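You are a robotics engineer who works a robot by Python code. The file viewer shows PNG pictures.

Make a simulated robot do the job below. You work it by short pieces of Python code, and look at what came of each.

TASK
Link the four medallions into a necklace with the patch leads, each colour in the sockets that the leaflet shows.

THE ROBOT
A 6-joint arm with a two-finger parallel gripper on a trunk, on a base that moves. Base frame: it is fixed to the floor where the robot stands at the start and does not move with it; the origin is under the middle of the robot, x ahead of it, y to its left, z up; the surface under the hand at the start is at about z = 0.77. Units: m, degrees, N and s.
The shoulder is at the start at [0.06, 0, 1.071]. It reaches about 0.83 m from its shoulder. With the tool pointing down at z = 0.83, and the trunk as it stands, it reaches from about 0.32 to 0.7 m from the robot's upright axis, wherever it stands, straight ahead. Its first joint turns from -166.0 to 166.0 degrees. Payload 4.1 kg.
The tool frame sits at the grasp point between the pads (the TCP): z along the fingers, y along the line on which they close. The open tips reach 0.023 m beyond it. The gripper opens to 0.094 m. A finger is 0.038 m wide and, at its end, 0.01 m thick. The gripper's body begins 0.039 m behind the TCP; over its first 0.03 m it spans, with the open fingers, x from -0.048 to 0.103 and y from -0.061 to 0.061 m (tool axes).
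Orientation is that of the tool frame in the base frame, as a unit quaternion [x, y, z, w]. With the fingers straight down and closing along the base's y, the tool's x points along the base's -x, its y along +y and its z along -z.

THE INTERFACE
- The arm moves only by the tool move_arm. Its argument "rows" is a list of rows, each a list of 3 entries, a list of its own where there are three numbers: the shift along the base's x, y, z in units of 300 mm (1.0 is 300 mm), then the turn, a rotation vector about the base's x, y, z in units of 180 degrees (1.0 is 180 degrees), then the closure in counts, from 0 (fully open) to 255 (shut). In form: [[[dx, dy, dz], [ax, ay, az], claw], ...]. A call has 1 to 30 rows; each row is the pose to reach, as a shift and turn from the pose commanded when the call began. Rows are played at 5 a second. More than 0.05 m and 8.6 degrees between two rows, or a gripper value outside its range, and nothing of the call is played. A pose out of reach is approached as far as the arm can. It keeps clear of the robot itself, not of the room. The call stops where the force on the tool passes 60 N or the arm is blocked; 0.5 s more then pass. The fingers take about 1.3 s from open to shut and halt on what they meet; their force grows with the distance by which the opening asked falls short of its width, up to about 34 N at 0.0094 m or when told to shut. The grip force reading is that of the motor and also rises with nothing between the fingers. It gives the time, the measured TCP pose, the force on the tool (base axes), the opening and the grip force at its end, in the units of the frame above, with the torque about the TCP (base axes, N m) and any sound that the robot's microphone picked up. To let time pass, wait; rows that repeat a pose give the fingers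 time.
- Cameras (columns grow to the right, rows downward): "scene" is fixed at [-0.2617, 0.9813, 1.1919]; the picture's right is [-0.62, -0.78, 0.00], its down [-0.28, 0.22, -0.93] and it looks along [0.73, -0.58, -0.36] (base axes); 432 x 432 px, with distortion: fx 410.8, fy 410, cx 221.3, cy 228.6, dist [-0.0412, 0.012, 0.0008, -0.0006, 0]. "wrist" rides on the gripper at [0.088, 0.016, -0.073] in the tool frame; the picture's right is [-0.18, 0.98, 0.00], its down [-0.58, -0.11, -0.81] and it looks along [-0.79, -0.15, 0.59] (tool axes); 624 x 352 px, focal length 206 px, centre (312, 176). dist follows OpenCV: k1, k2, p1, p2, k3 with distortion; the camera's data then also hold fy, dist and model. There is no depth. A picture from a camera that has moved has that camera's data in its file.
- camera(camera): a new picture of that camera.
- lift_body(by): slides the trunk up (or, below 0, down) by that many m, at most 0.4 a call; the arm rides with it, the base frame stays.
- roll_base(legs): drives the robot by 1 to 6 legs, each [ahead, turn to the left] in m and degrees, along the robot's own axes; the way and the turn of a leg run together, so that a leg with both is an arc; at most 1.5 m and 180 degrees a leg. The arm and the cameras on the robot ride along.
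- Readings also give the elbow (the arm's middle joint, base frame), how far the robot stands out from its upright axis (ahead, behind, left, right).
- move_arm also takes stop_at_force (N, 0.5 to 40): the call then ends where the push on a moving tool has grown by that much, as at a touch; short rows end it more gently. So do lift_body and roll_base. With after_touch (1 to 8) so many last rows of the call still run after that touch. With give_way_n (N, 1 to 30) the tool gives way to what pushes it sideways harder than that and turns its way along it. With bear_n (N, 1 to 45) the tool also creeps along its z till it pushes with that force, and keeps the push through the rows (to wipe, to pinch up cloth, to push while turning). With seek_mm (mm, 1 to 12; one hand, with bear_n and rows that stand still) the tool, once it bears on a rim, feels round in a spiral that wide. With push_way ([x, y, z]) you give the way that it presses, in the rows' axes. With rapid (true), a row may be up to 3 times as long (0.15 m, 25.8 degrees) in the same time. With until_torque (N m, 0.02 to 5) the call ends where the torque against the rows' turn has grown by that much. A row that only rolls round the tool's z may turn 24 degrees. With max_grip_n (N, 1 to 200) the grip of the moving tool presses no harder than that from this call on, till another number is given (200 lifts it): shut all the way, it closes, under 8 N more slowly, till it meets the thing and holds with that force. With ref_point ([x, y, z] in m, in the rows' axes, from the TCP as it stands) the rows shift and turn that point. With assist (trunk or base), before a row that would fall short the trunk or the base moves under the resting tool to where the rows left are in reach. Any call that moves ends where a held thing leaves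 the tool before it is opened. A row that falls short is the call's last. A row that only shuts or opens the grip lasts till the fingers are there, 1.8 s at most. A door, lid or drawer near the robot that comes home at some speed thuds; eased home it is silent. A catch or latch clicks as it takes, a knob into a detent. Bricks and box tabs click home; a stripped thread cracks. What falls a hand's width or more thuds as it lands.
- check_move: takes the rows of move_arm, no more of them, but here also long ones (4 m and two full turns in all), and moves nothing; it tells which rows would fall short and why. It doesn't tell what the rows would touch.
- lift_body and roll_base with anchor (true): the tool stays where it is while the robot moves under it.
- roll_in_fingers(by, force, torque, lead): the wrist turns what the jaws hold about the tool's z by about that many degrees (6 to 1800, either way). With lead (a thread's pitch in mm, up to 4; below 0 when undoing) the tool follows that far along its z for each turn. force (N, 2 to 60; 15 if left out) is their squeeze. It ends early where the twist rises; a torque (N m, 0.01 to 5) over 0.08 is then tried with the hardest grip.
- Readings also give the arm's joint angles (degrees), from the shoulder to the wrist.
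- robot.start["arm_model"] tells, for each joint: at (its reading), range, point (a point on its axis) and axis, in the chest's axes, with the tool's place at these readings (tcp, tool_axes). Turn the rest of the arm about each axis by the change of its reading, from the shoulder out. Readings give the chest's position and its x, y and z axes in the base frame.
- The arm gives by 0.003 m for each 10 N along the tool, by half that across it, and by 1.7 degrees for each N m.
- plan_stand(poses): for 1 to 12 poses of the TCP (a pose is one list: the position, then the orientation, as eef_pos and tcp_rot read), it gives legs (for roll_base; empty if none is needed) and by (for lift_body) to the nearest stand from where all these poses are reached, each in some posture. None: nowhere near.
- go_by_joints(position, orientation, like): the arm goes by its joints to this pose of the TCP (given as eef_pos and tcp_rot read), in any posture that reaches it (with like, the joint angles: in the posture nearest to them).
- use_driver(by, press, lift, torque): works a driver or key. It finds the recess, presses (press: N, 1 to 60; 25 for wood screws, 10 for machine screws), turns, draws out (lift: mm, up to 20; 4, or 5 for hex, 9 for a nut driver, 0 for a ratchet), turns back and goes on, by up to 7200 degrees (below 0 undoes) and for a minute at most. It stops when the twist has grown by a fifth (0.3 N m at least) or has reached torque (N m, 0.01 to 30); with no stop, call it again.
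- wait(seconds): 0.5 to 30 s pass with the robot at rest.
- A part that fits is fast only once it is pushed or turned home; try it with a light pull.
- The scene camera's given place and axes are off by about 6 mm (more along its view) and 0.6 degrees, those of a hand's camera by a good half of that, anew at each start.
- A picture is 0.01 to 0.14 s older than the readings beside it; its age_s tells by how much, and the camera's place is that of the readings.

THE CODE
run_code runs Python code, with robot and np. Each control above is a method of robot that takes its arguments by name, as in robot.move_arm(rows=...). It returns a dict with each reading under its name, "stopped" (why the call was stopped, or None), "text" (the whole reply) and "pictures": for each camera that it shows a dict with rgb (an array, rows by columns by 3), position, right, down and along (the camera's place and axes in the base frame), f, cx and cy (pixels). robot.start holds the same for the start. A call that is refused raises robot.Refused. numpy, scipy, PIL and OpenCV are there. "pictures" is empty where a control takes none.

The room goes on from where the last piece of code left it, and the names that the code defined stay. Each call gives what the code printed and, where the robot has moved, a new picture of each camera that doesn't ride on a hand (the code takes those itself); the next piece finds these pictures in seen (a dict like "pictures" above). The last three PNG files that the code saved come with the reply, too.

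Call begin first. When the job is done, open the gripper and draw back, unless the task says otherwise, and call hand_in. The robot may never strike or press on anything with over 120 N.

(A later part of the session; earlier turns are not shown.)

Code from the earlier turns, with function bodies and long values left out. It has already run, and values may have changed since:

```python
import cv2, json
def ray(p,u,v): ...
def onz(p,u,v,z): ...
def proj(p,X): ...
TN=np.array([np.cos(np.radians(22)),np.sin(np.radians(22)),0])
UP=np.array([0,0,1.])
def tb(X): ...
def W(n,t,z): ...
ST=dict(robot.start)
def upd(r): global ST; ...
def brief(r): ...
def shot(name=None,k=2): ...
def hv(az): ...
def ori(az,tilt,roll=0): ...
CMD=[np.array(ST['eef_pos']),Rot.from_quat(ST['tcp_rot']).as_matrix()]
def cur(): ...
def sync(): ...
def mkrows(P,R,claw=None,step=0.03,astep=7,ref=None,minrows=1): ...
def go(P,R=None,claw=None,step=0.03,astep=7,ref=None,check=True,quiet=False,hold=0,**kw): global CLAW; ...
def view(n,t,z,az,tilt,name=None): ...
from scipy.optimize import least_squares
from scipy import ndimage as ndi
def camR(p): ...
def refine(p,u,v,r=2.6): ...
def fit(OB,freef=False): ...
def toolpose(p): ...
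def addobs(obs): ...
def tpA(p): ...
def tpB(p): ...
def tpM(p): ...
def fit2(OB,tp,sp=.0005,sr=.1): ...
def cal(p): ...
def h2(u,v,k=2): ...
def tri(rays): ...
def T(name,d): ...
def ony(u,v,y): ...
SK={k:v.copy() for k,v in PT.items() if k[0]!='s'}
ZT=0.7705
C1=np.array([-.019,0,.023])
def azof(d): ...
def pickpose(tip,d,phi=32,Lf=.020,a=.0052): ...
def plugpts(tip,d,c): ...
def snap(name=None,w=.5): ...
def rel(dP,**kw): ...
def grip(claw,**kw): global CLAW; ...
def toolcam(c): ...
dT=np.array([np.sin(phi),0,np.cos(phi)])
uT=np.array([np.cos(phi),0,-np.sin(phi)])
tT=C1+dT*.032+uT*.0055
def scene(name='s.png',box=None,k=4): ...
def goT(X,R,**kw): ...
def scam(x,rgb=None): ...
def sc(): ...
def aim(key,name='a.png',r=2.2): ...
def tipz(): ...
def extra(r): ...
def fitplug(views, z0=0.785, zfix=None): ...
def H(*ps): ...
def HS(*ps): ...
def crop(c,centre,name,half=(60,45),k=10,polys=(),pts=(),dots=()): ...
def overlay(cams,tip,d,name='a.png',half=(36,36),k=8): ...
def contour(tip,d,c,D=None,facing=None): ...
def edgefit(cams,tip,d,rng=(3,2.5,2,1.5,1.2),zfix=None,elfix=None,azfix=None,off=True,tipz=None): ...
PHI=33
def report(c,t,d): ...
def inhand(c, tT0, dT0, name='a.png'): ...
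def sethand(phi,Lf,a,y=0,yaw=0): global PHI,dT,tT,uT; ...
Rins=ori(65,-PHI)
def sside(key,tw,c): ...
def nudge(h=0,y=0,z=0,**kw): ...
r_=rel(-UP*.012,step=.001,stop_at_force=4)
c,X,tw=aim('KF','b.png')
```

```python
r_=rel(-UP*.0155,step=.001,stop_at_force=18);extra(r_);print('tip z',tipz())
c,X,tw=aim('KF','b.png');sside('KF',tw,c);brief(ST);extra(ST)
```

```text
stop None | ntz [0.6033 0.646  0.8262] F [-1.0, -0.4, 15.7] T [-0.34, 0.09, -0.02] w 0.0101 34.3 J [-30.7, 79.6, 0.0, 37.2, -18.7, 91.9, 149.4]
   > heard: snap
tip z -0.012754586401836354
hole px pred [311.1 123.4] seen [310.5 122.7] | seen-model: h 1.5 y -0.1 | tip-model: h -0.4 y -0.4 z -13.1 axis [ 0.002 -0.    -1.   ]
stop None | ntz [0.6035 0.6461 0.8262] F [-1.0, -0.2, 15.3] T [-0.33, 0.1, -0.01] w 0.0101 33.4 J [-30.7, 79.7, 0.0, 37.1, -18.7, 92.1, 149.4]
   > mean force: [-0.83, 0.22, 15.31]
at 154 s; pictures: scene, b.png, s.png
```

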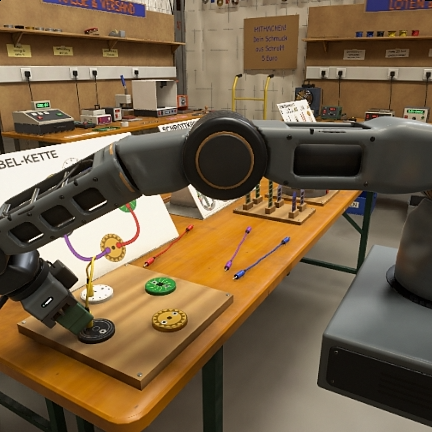

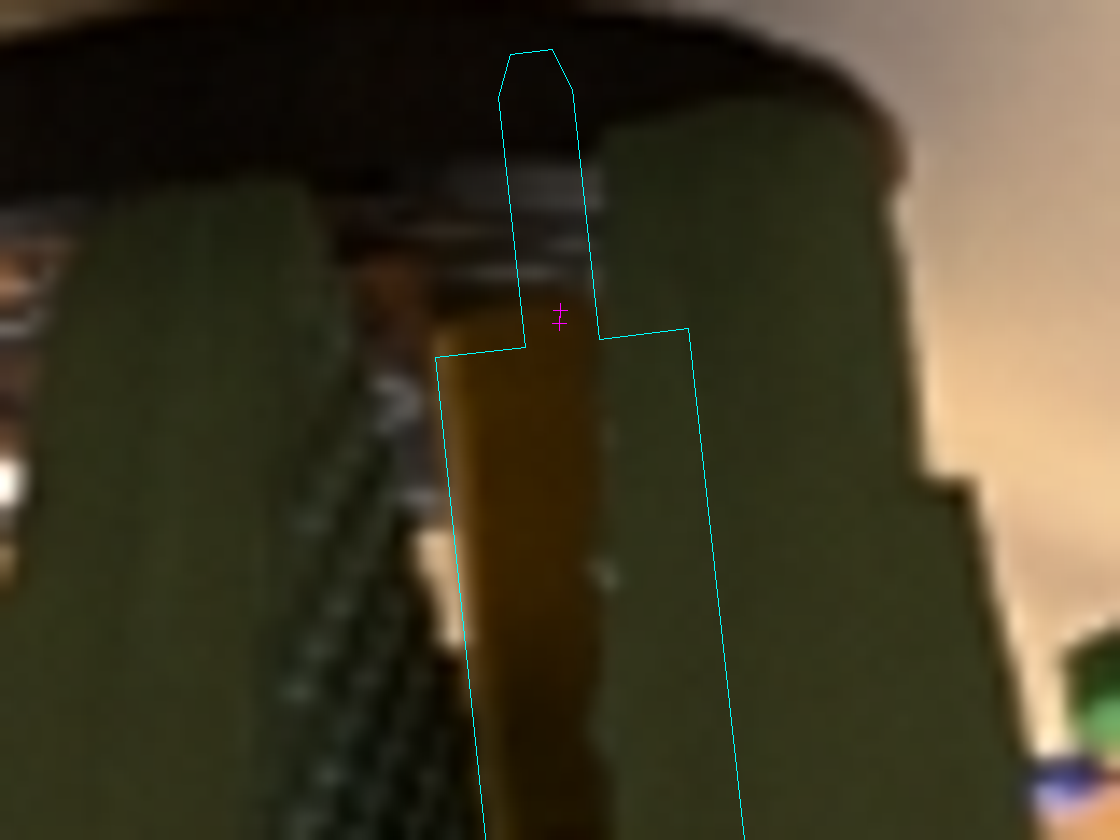

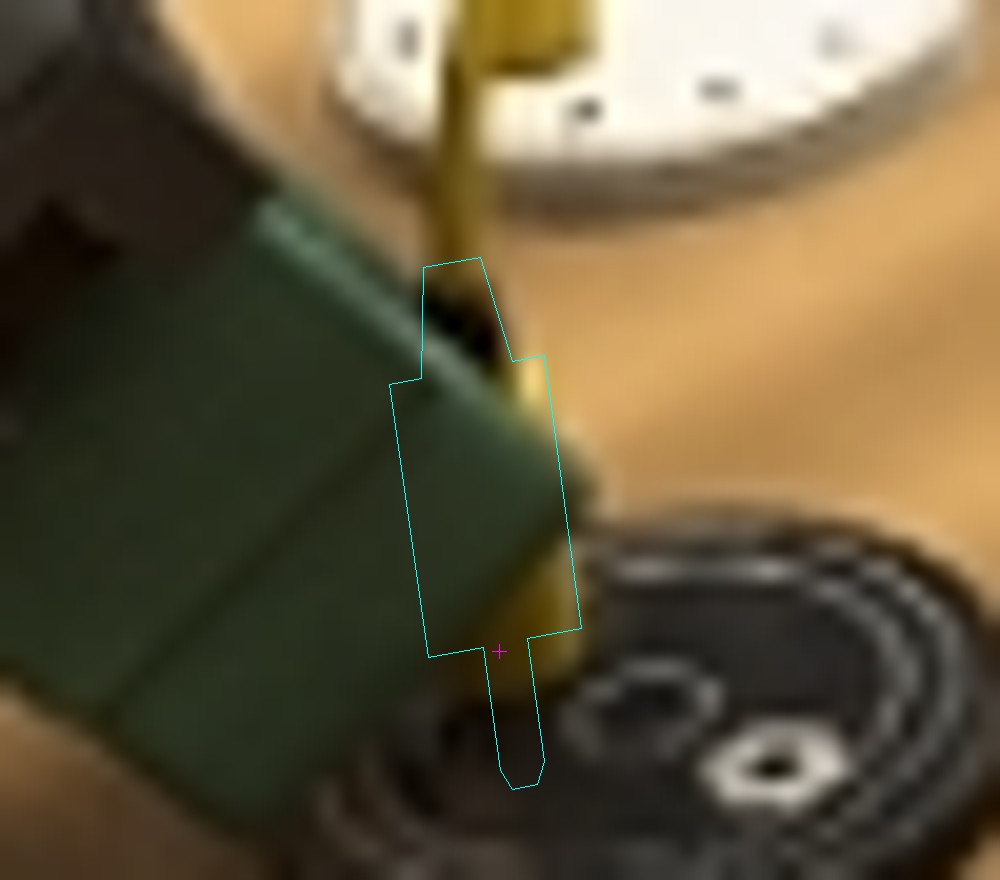

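```python
def release(claw=200,back=30,up=25):
    for i in range(8):
        F=ST.get('mean force',ST['wrist_force'])
        if F[2]<4.5:break
        rel(UP*max(.001,min(.003,(F[2]-3)*.0003)),hold=3,quiet=True,check=False)
    print(ST.get('mean force'),tipz());grip(claw)
    nudge(10,0,8,step=.004);nudge(back-10,0,up-8,step=.006)
release()
c=snap('w1.png')
rel(UP*.07-TN*.04,quiet=True)
go(W(.52,.60,.95),ori(140,0))
scene('s2.png')
```

```text
[2.32, -0.92, 2.88] -0.012756747197855245
stop None | ntz [0.6032 0.6465 0.8262] F [-0.3, -0.7, -0.3] T [0.04, 0.04, 0.01] w 0.0202 0.1 J [-30.8, 78.9, 0.0, 38.5, -18.7, 91.2, 149.5]
stop None | ntz [0.6073 0.6555 0.8329] F [0.4, 0.5, 0.9] T [0.01, 0.02, -0.02] w 0.0202 0.1 J [-31.2, 80.8, 0.0, 33.4, -18.5, 94.4, 148.8]
CHECK: would fall short: row 5 (row 5: the arm is stretched; short by 0.007 m and 0.0 degrees; the last pose is in reach with the trunk moved by -0.05 m; with assist the robot looks for a place from which the rows are in reach)
Traceback (most recent call last):
  File "code39", line 8, in release
    nudge(10,0,8,step=.004);nudge(back-10,0,up-8,step=.006)
                            ~~~~~^^^^^^^^^^^^^^^^^^^^^^^^^^
  File "code36", line 4, in nudge
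    R=CMD[1];hh=R@uT;hh[2]=0;hh/=np.linalg.norm(hh);return rel((hh*h+R[:,1]*y+UP*z)*1e-3,**kw)
                                                           ~~~^^^^^^^^^^^^^^^^^^^^^^^^^^^^^^^^
  File "code17", line 2, in rel
    def rel(dP,**kw): return go(CMD[0]+dP,CMD[1],**kw)
                             ~~^^^^^^^^^^^^^^^^^^^^^^^
  File "code5", line 37, in go
    print('CHECK:',c['text']);raise RuntimeError('unreachable')
                              ^^^^^^^^^^^^^^^^^^^^^^^^^^^^^^^^^
RuntimeError: unreachable
at 159 s; pictures: scene
```

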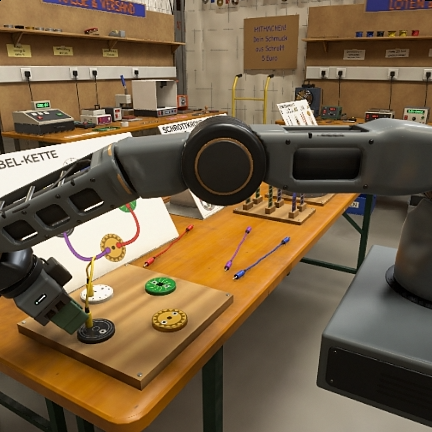

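```python
nudge(6,0,20,step=.005)
c=snap('w1.png')
nudge(0,0,40,step=.01)
rel(UP*.04-TN*.04,quiet=True)
go(W(.52,.60,.96),ori(140,0))
scene('s2.png')
```

```text
stop None | ntz [0.6098 0.6595 0.8548] F [0.2, 0.1, 0.3] T [0.02, 0.01, -0.01] w 0.0202 0.1 J [-31.5, 80.4, 0.0, 30.5, -18.5, 97.5, 148.1]
stop None | ntz [0.6087 0.6605 0.8928] F [-0.7, 0.2, 0.2] T [-0.03, 0.01, 0.02] w 0.0202 0.0 J [-31.6, 75.0, 0.0, 34.4, -18.6, 99.0, 147.6]
stop None | ntz [0.5211 0.5973 0.9595] F [0.0, 0.0, -0.4] T [0.0, -0.03, 0.0] w 0.0202 0.0 J [-23.8, 28.0, 0.0, 103.0, -0.3, 49.1, 63.7]
at 166 s; pictures: scene, w1.png, s2.png
```

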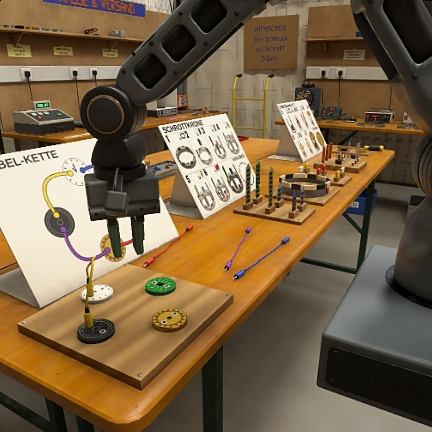

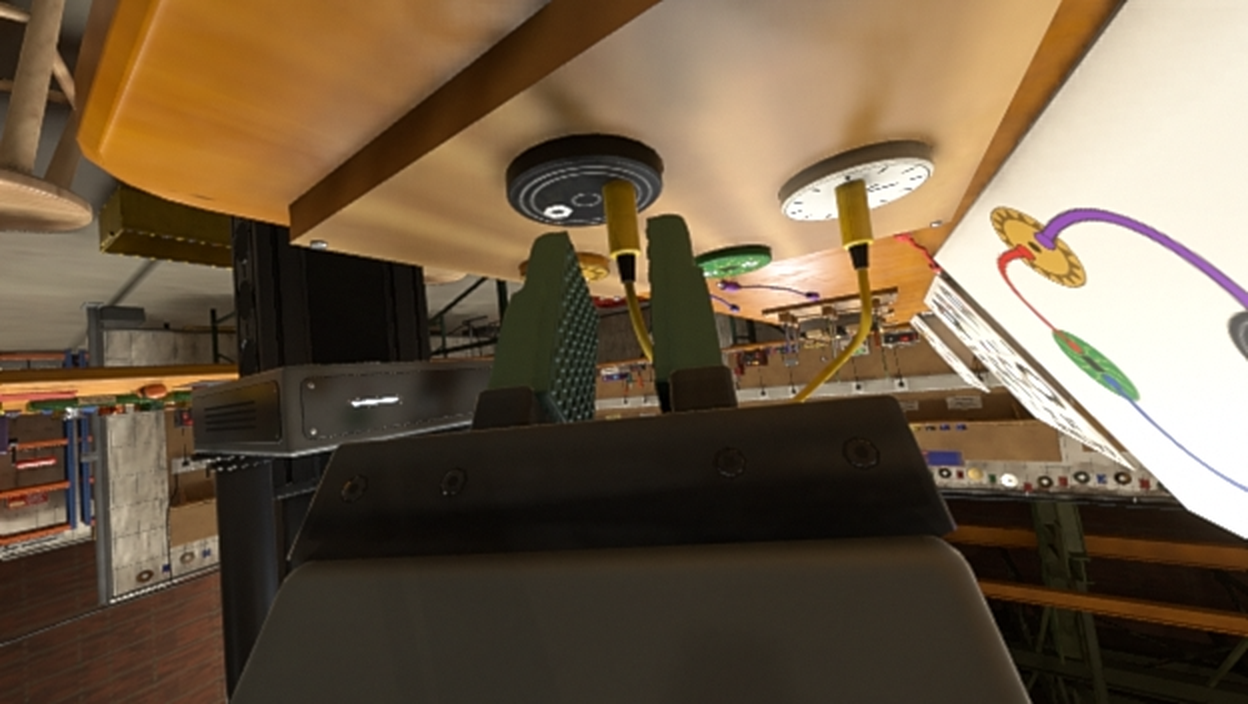

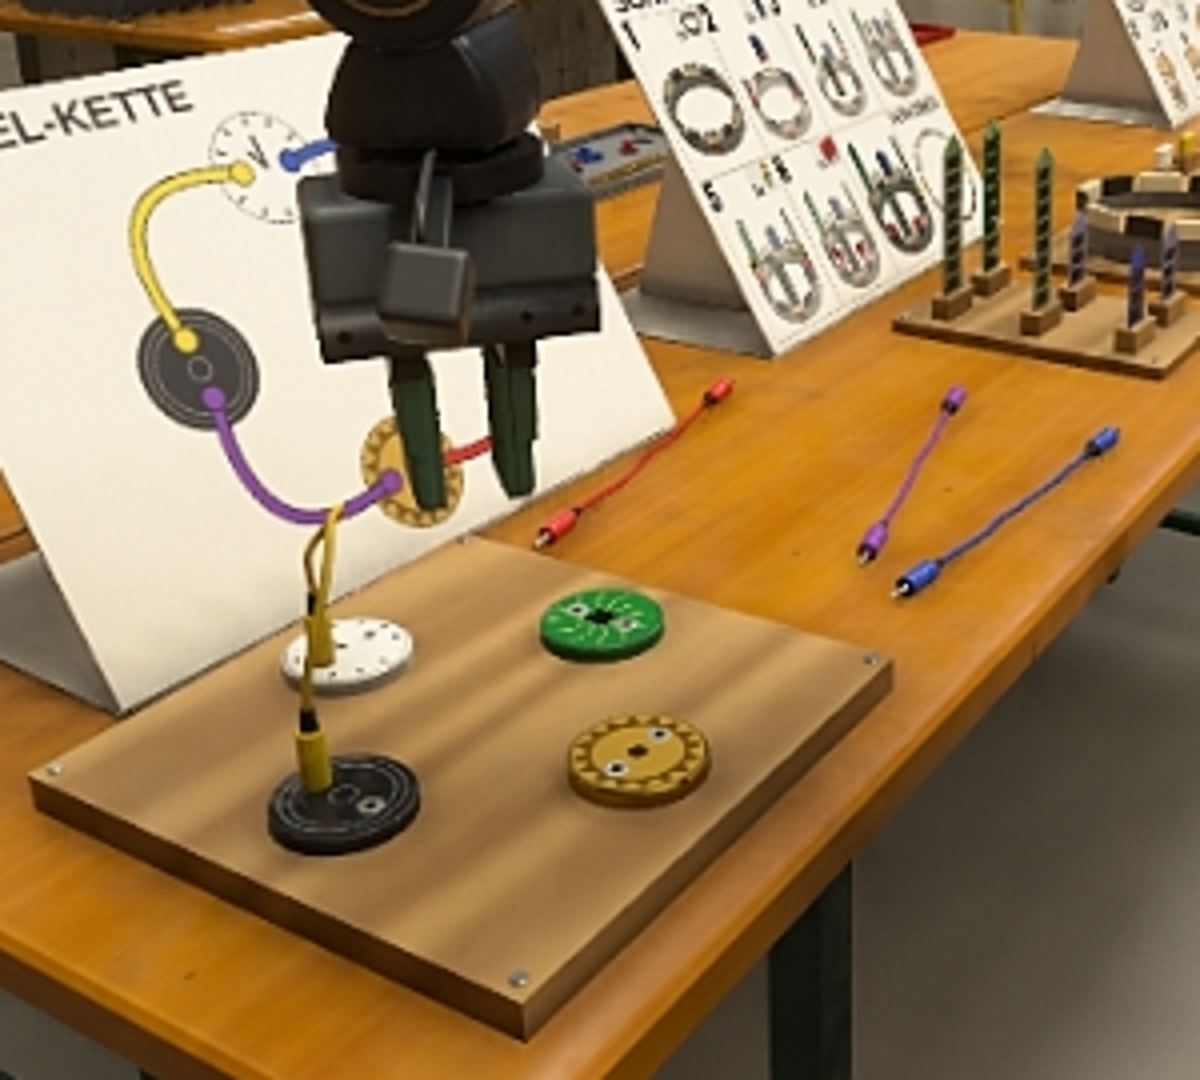

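```python
def flat_approach(tip,d,phi=32,Lf=.021,claw=180,via=None,ztab=ZT):
    P,R=pickpose(tip,d,phi,Lf)
    if via is not None: go(*via,quiet=True)
    go(P+UP*.09,R,claw=claw,quiet=True)
    go(P+UP*.025,R,step=.015)
    c=snap()
    t1,d1=edgefit([c],tip,d,zfix=ztab+.00575,elfix=0,rng=(4,3,2.5,2,1.5,1.2))
    overlay([c],t1,d1,'b.png',half=(45,45),k=6)
    return t1,d1
def flat_down(tip,d,phi=32,Lf=.021,ztab=ZT):
    P,R=pickpose(tip,d,phi,Lf)
    go(P+UP*.007,R,step=.006,quiet=True)
    r_=go(P-UP*.005,R,step=.001,stop_at_force=2.5)
    c=snap('w1.png');zc=(c['P']+c['R']@C1)[2];print('C1 z',zc.round(4),ST.get('mean force'))
    t1,d1=edgefit([c],tip,d,zfix=zc+.00575,elfix=0,rng=(4,3,2.5,2,1.5,1.2))
    overlay([c],t1,d1,'a.png',half=(45,48),k=7)
    return (c,t1,d1)+report(c,t1,d1)
tip,d=flat_approach(W(.5157,.3076,.7762),hv(104),via=(W(.50,.38,.96),ori(120,20)))
```

```text
stop None | ntz [0.5262 0.2618 0.8222] F [-0.7, -0.4, 0.8] T [-0.01, 0.01, -0.02] w 0.0272 0.0 J [32.8, 68.8, 0.0, 71.0, 35.1, 89.9, 26.1]
Traceback (most recent call last):
  File "code41", line 19, in <module>
    tip,d=flat_approach(W(.5157,.3076,.7762),hv(104),via=(W(.50,.38,.96),ori(120,20)))
          ~~~~~~~~~~~~~^^^^^^^^^^^^^^^^^^^^^^^^^^^^^^^^^^^^^^^^^^^^^^^^^^^^^^^^^^^^^^^
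  File "code41", line 8, in flat_approach
    t1,d1=edgefit([c],tip,d,zfix=ztab+.00575,elfix=0,rng=(4,3,2.5,2,1.5,1.2))
          ~~~~~~~^^^^^^^^^^^^^^^^^^^^^^^^^^^^^^^^^^^^^^^^^^^^^^^^^^^^^^^^^^^^
  File "code31", line 15, in edgefit
    wt=np.array(wt);wt[[8,9,10,21,22,23]]*=.3
                    ^^^^^^^^^^^^^^^^^^^^^^^^^
numpy._core._exceptions._UFuncOutputCastingError: Cannot cast ufunc 'multiply' output from dtype('float64') to dtype('int64') with casting rule 'same_kind'
at 171 s; pictures: scene
```

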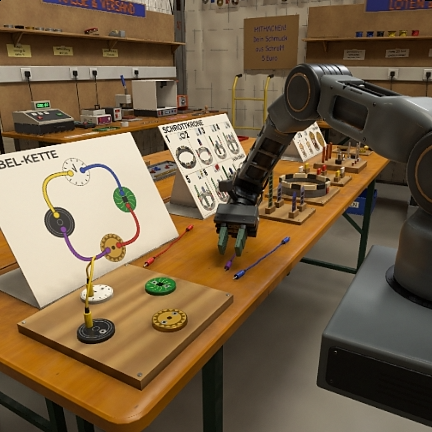

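```python
def edgefit(cams,tip,d,rng=(3,2.5,2,1.5,1.2),zfix=None,elfix=None,azfix=None,off=True,tipz=None):
    def un(x): return x[:3],hv(x[3])*np.cos(np.radians(x[4]))+UP*np.sin(np.radians(x[4]))
    n=len(cams);x=np.r_[tip,azof(d),np.degrees(np.arcsin(d[2])),np.zeros(2*n)]
    labs=[cv2.cvtColor(c['rgb'],cv2.COLOR_RGB2LAB).astype(float) for c in cams]
    for R_ in rng:
        M=[]
        for i,(c,L) in enumerate(zip(cams,labs)):
            P,Tn=contour(*un(x),c);q=proj(c,P);t_=proj(c,P+Tn*1e-4)-q;n_=np.c_[-t_[:,1],t_[:,0]];n_/=np.linalg.norm(n_,axis=1)[:,None];q=q+x[5+2*i:7+2*i]
            ss=np.arange(-R_,R_+.01,.1);tg=[];wt=[]
            for qi,ni in zip(q,n_):
                def smp(o): pp=qi+np.outer(ss+o,ni);return np.array([ndi.map_coordinates(L[...,k],[pp[:,1],pp[:,0]],order=1,mode='nearest') for k in range(3)])
                g=np.linalg.norm((smp(.6)-smp(-.6))*np.array([.4,1,1])[:,None],axis=0);j=g.argmax()
                w=np.clip(g-.8*g[j],0,None);tg.append(qi+ni*(w@ss)/max(w.sum(),1e-9));wt.append(0. if j in(0,len(ss)-1) else min(1.,g[j]/12))
            wt=np.array(wt,float);wt[[8,9,10,21,22,23]]*=.3
            M.append((np.array(tg),n_,wt))
        def res(y):
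            o=[((proj(c,contour(*un(y),c)[0])+y[5+2*i:7+2*i]-tg)*n_).sum(1)*wt for i,(c,(tg,n_,wt)) in enumerate(zip(cams,M))]
            if zfix is not None: t_,d_=un(y);o.append(np.repeat([((t_-d_*.027)[2]-zfix)*2e3],8))
            if tipz is not None: o.append(np.repeat([(y[2]-tipz)*2e3],8))
            if elfix is not None: o.append(np.repeat([(y[4]-elfix)*.5],8))
            if azfix is not None: o.append(np.repeat([(y[3]-azfix)*.5],8))
            o.append(y[5:]*(.25 if off and n>1 else 100))
            return np.concatenate(o)
        r=least_squares(res,x,x_scale=[.001]*3+[1,1]+[1]*(2*n),loss='soft_l1',f_scale=.3);x=r.x
    t,d=un(x);print('tip',tb(t).round(4),'az %.1f el %.1f'%(x[3]%360,x[4]),'mid',tb(t-d*.027).round(4),'boot',tb(t-d*.05).round(4),'rms',np.sqrt(np.mean(r.fun**2)).round(2),x[5:].round(1))
    return t,d
c=snap('w1.png')
tip,d=edgefit([c],W(.5157,.3076,.7762),hv(104),zfix=.77625,elfix=0,rng=(4,3,2.5,2,1.5,1.2))
overlay([c],tip,d,'b.png',half=(45,45),k=6)
```

```text
tip [0.5157 0.308  0.7763] az 104.8 el -0.0 mid [0.5226 0.2819 0.7763] boot [0.5285 0.2596 0.7763] rms 0.18 [-0.  0.]
at 172 s; pictures: scene, w1.png, b.png
```

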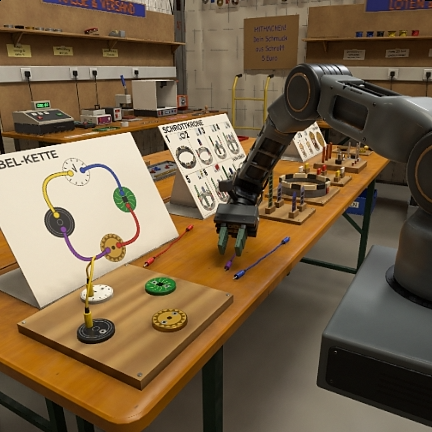

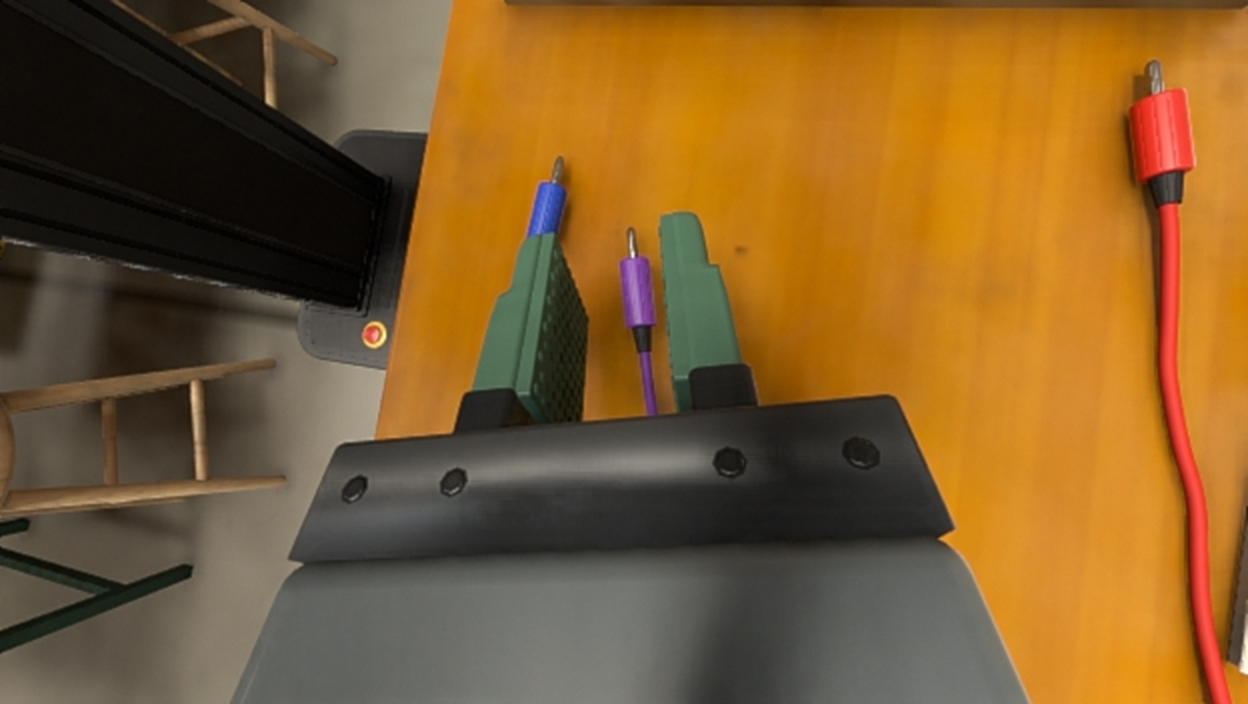

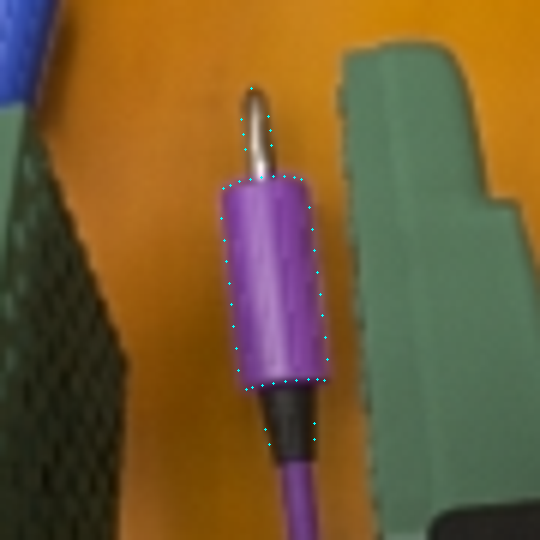

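```python
c,t1,d1,tt,dd=flat_down(tip,d,31,.0205)
```

```text
stop stopped in row 10: the force on the tool changed by as much as was asked; the commanded pose now lies on the row's line, as far along as the tool got | ntz [0.528  0.2645 0.7988] F [-0.7, 0.6, 1.7] T [0.01, -0.03, -0.03] w 0.0272 0.1 J [32.4, 73.5, 0.0, 66.7, 35.0, 90.7, 25.8]
C1 z 0.7702 [0.17, 0.18, 0.97]
tip [0.5157 0.3082 0.7761] az 104.7 el 0.1 mid [0.5226 0.2821 0.776 ] boot [0.5284 0.2598 0.776 ] rms 0.17 [-0. -0.]
tip in tool [ 4.8 -0.5 51.3] phi 31.1 yaw 0.4 Lf 22.5 a 5.7 ygrip -0.7
at 176 s; pictures: scene, w1.png, a.png
```

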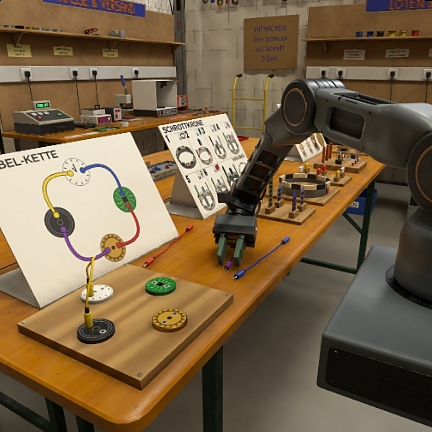

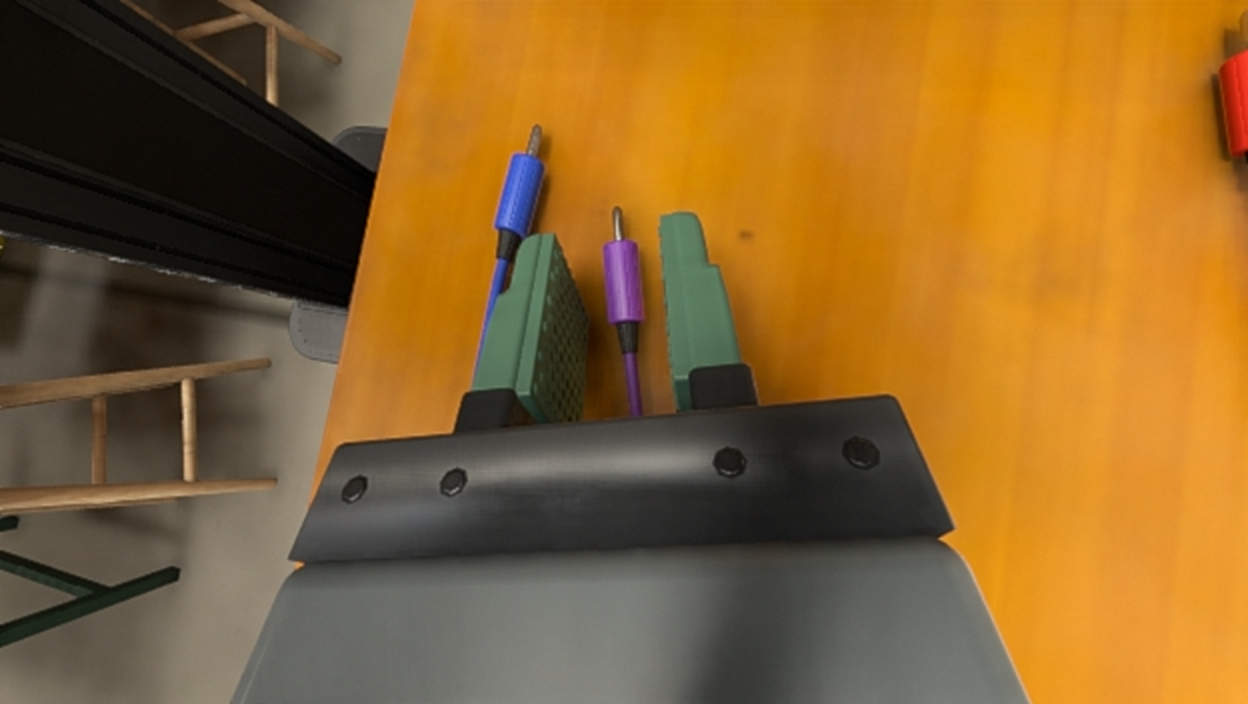

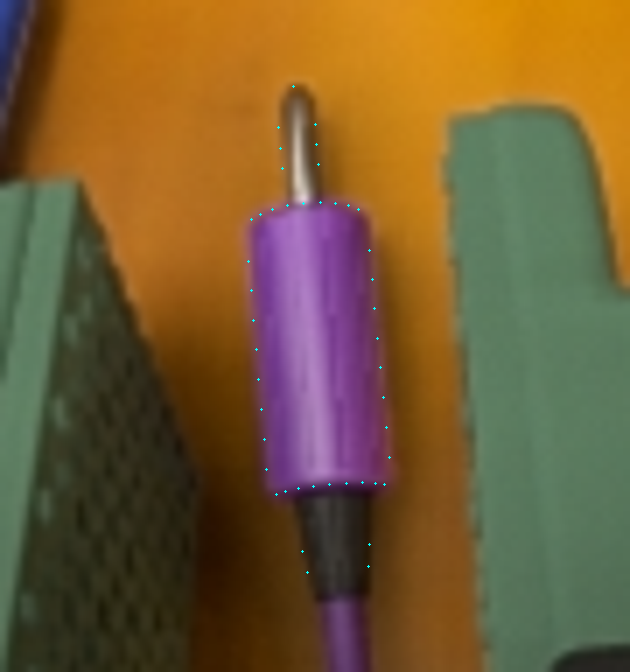

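```python
def adjust_close(c,t1,d1,Lf,ztab=ZT):
    tt=c['R'].T@(t1-c['P']);dd=c['R'].T@d1
    e=(tt-C1)@dd-.014-Lf;y=(tt-dd*.035)[1]-.0003
    rel(UP*.0004+d1*e+c['R'][:,1]*y,hold=2)
    c=snap();zc=(c['P']+c['R']@C1)[2];print('C1 z',zc.round(4),ST.get('mean force'))
    t2,d2=edgefit([c],t1,d1,zfix=(t1-d1*.027)[2],elfix=np.degrees(np.arcsin(d1[2])))
    tt,dd=report(c,t2,d2)
    grip(255)
    sethand(np.degrees(np.arctan2(dd[0],dd[2])),(tt-C1)@dd-.014,(tt-C1)@np.array([dd[2],0,-dd[0]]),.0003)
adjust_close(c,t1,d1,.0202)
rel(UP*.02,step=.005)
c=snap();inhand(c,tT,dT)
```

```text
stop None | ntz [0.5246 0.267  0.7981] F [0.1, -0.4, -0.4] T [0.01, 0.02, 0.01] w 0.0272 0.0 J [32.3, 73.0, 0.0, 67.9, 35.1, 90.1, 25.5]
C1 z 0.77 [-0.15, -0.42, 0.42]
tip [0.5146 0.3085 0.776 ] az 104.6 el 0.1 mid [0.5214 0.2824 0.776 ] boot [0.5272 0.2601 0.776 ] rms 0.21 [0. 0.]
tip in tool [ 3.6  1.3 48.8] phi 31.1 yaw 0.6 Lf 19.7 a 6.0 ygrip 1.0
stop None | ntz [0.5247 0.2671 0.798 ] F [0.2, -0.1, 0.4] T [0.01, -0.03, 0.0] w 0.0106 34.0 J [32.3, 73.0, 0.0, 67.9, 35.1, 90.1, 25.5]
stop None | ntz [0.5256 0.2653 0.8189] F [0.4, -0.5, 0.0] T [-0.01, -0.01, 0.0] w 0.0106 34.0 J [32.4, 69.9, 0.0, 70.1, 35.1, 90.8, 26.0]
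at 180 s; pictures: scene, a.png
```

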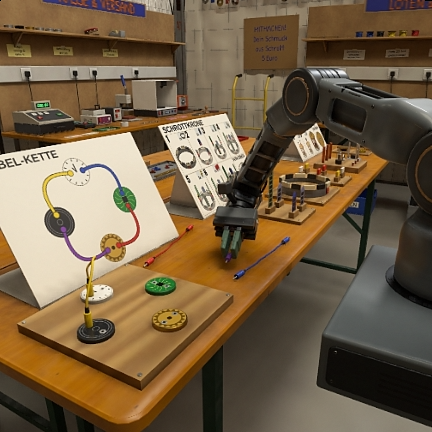

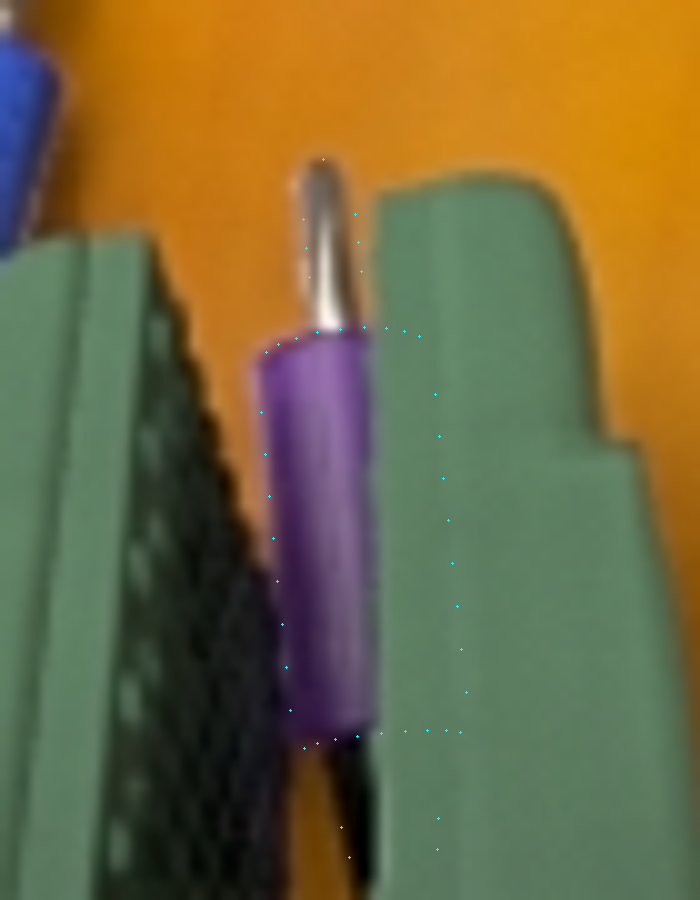

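```python
sethand(31.1,.0199,.0058,.0001)
goT(W(.52,.33,.88),ori(104,30),step=.015,astep=4)
goT(W(.52,.42,.905),ori(92,-PHI),step=.012,astep=4)
scene('s1.png')
goT(W(.515,.585,.905),ori(90,-PHI),step=.01,astep=4)
c=snap('w1.png',1);scene('s2.png')
```

```text
stop None | ntz [0.5248 0.3035 0.9188] F [0.9, 0.2, -0.1] T [-0.01, 0.03, 0.0] w 0.0106 33.7 J [23.9, 39.3, 0.0, 96.8, 25.9, 65.6, 36.6]
stop None | ntz [0.5181 0.4426 0.9489] F [0.2, -0.6, 0.0] T [-0.02, -0.01, 0.01] w 0.0106 34.5 J [-16.2, 28.3, 0.0, 110.4, -37.4, 55.9, 129.2]
stop None | ntz [0.5135 0.6064 0.9489] F [0.2, 1.3, 0.1] T [0.01, 0.05, 0.03] w 0.0106 34.1 J [-34.7, 38.2, 0.0, 93.0, -27.1, 69.9, 138.5]
at 192 s; pictures: scene, s1.png, w1.png, s2.png
```

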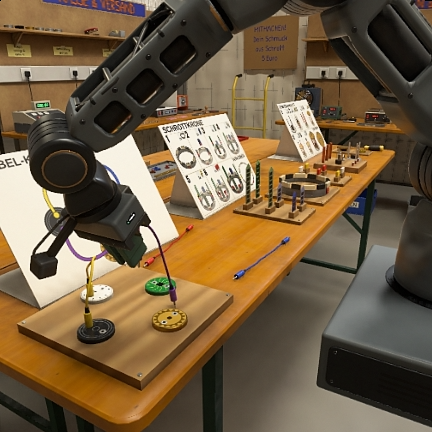

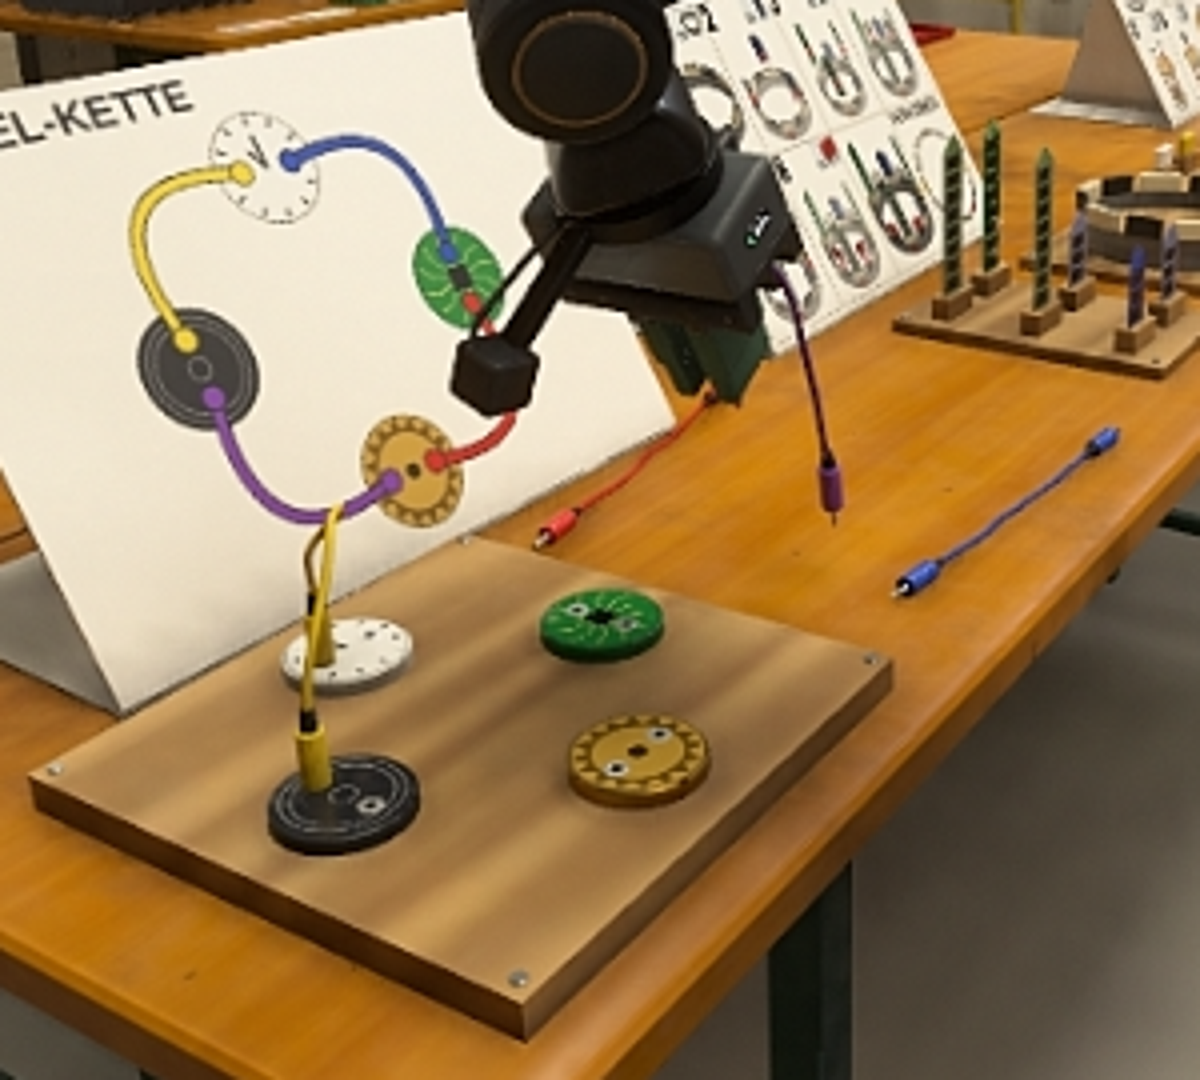

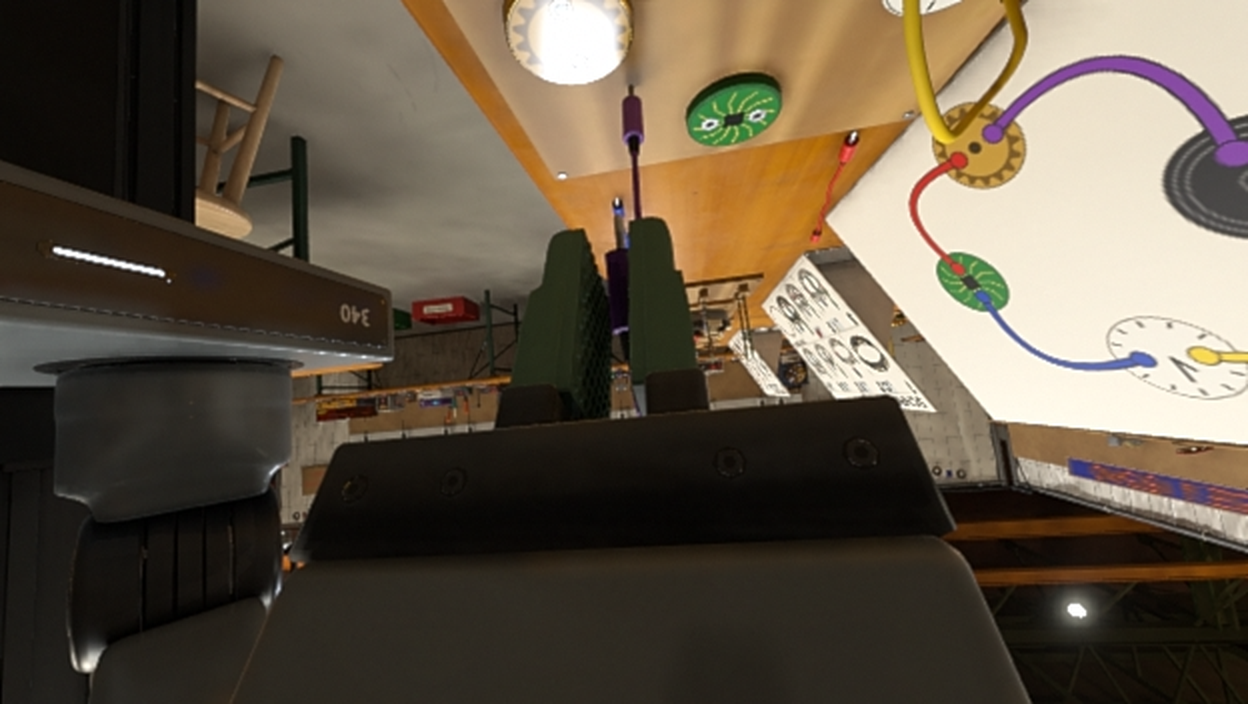

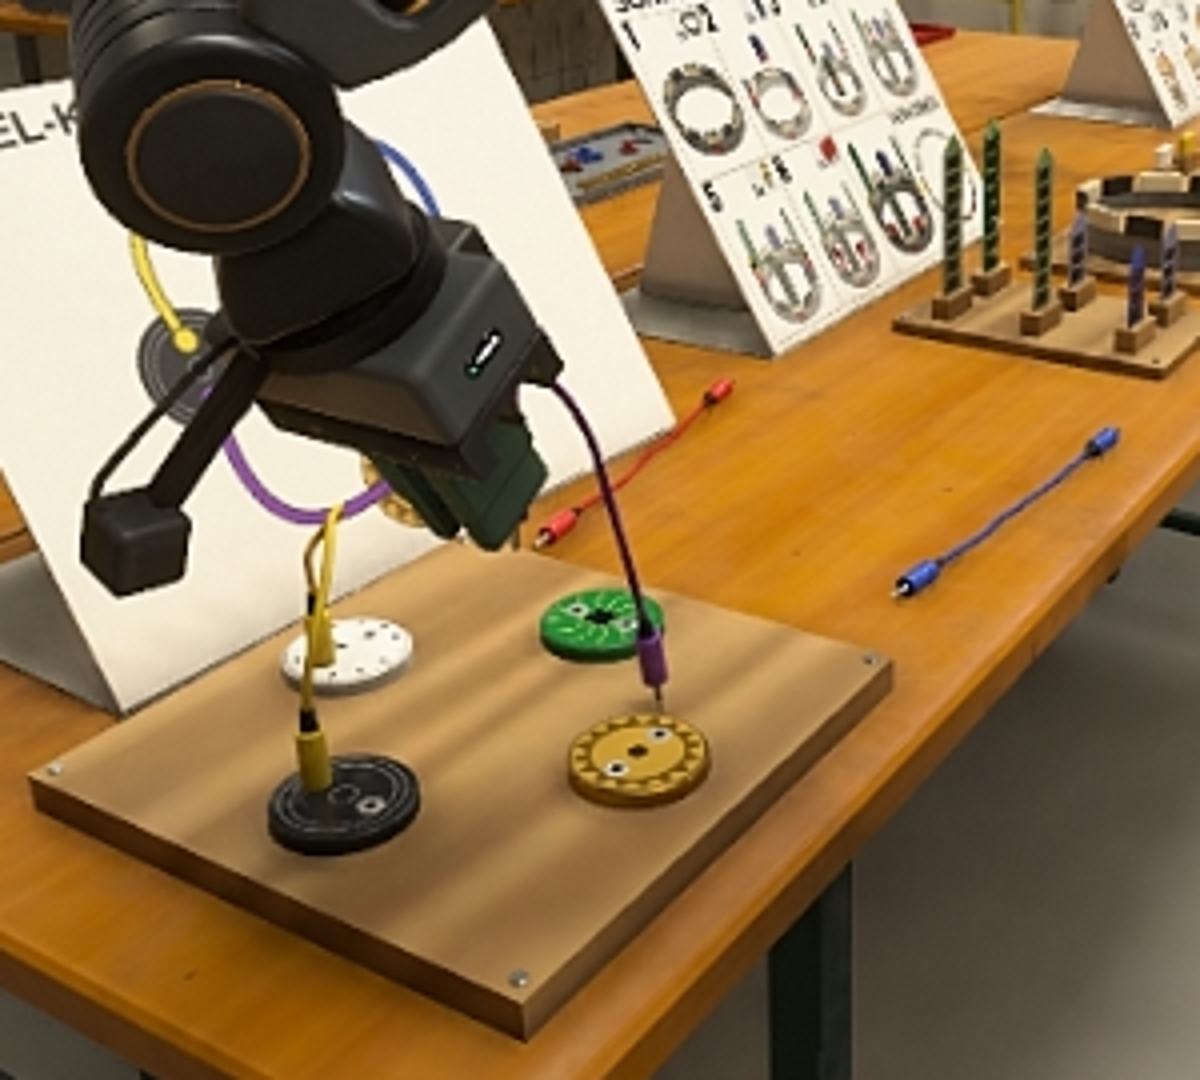

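```python
s2=sc();print('hang tip',[ (tb(x).round(3),e) for x,e in [tri([ray(s2,*HS((660,703))[0]),ray(c,*h2(631,86))])]])
goT(W(.517,.585,.885),ori(90,-PHI),step=.005,astep=4)
goT(W(.525,.62,.86),ori(92,-PHI),step=.005,astep=4)
scene('s1.png')
goT(W(.535,.63,.835),ori(105,-PHI),step=.005,astep=4)
c=snap('w1.png');scene('s2.png')
```

```text
hang tip [(array([0.518, 0.492, 0.786]), [np.float64(1.3), np.float64(1.3)])]
stop None | ntz [0.5166 0.6072 0.9276] F [0.0, 0.2, 0.3] T [0.03, -0.01, 0.0] w 0.0106 33.5 J [-34.6, 40.8, 0.0, 92.6, -27.5, 68.0, 139.4]
stop None | ntz [0.5241 0.6431 0.9034] F [-0.6, -0.4, -0.6] T [-0.03, -0.01, 0.01] w 0.0106 34.3 J [-37.5, 46.9, 0.0, 86.1, -27.2, 68.4, 140.1]
stop None | ntz [0.5277 0.6519 0.8793] F [-0.4, 0.3, -0.4] T [0.01, 0.01, 0.02] w 0.0106 33.9 J [-39.2, 48.8, 0.0, 87.8, -32.8, 61.3, 134.3]
at 199 s; pictures: scene, s1.png, w1.png, s2.png
```

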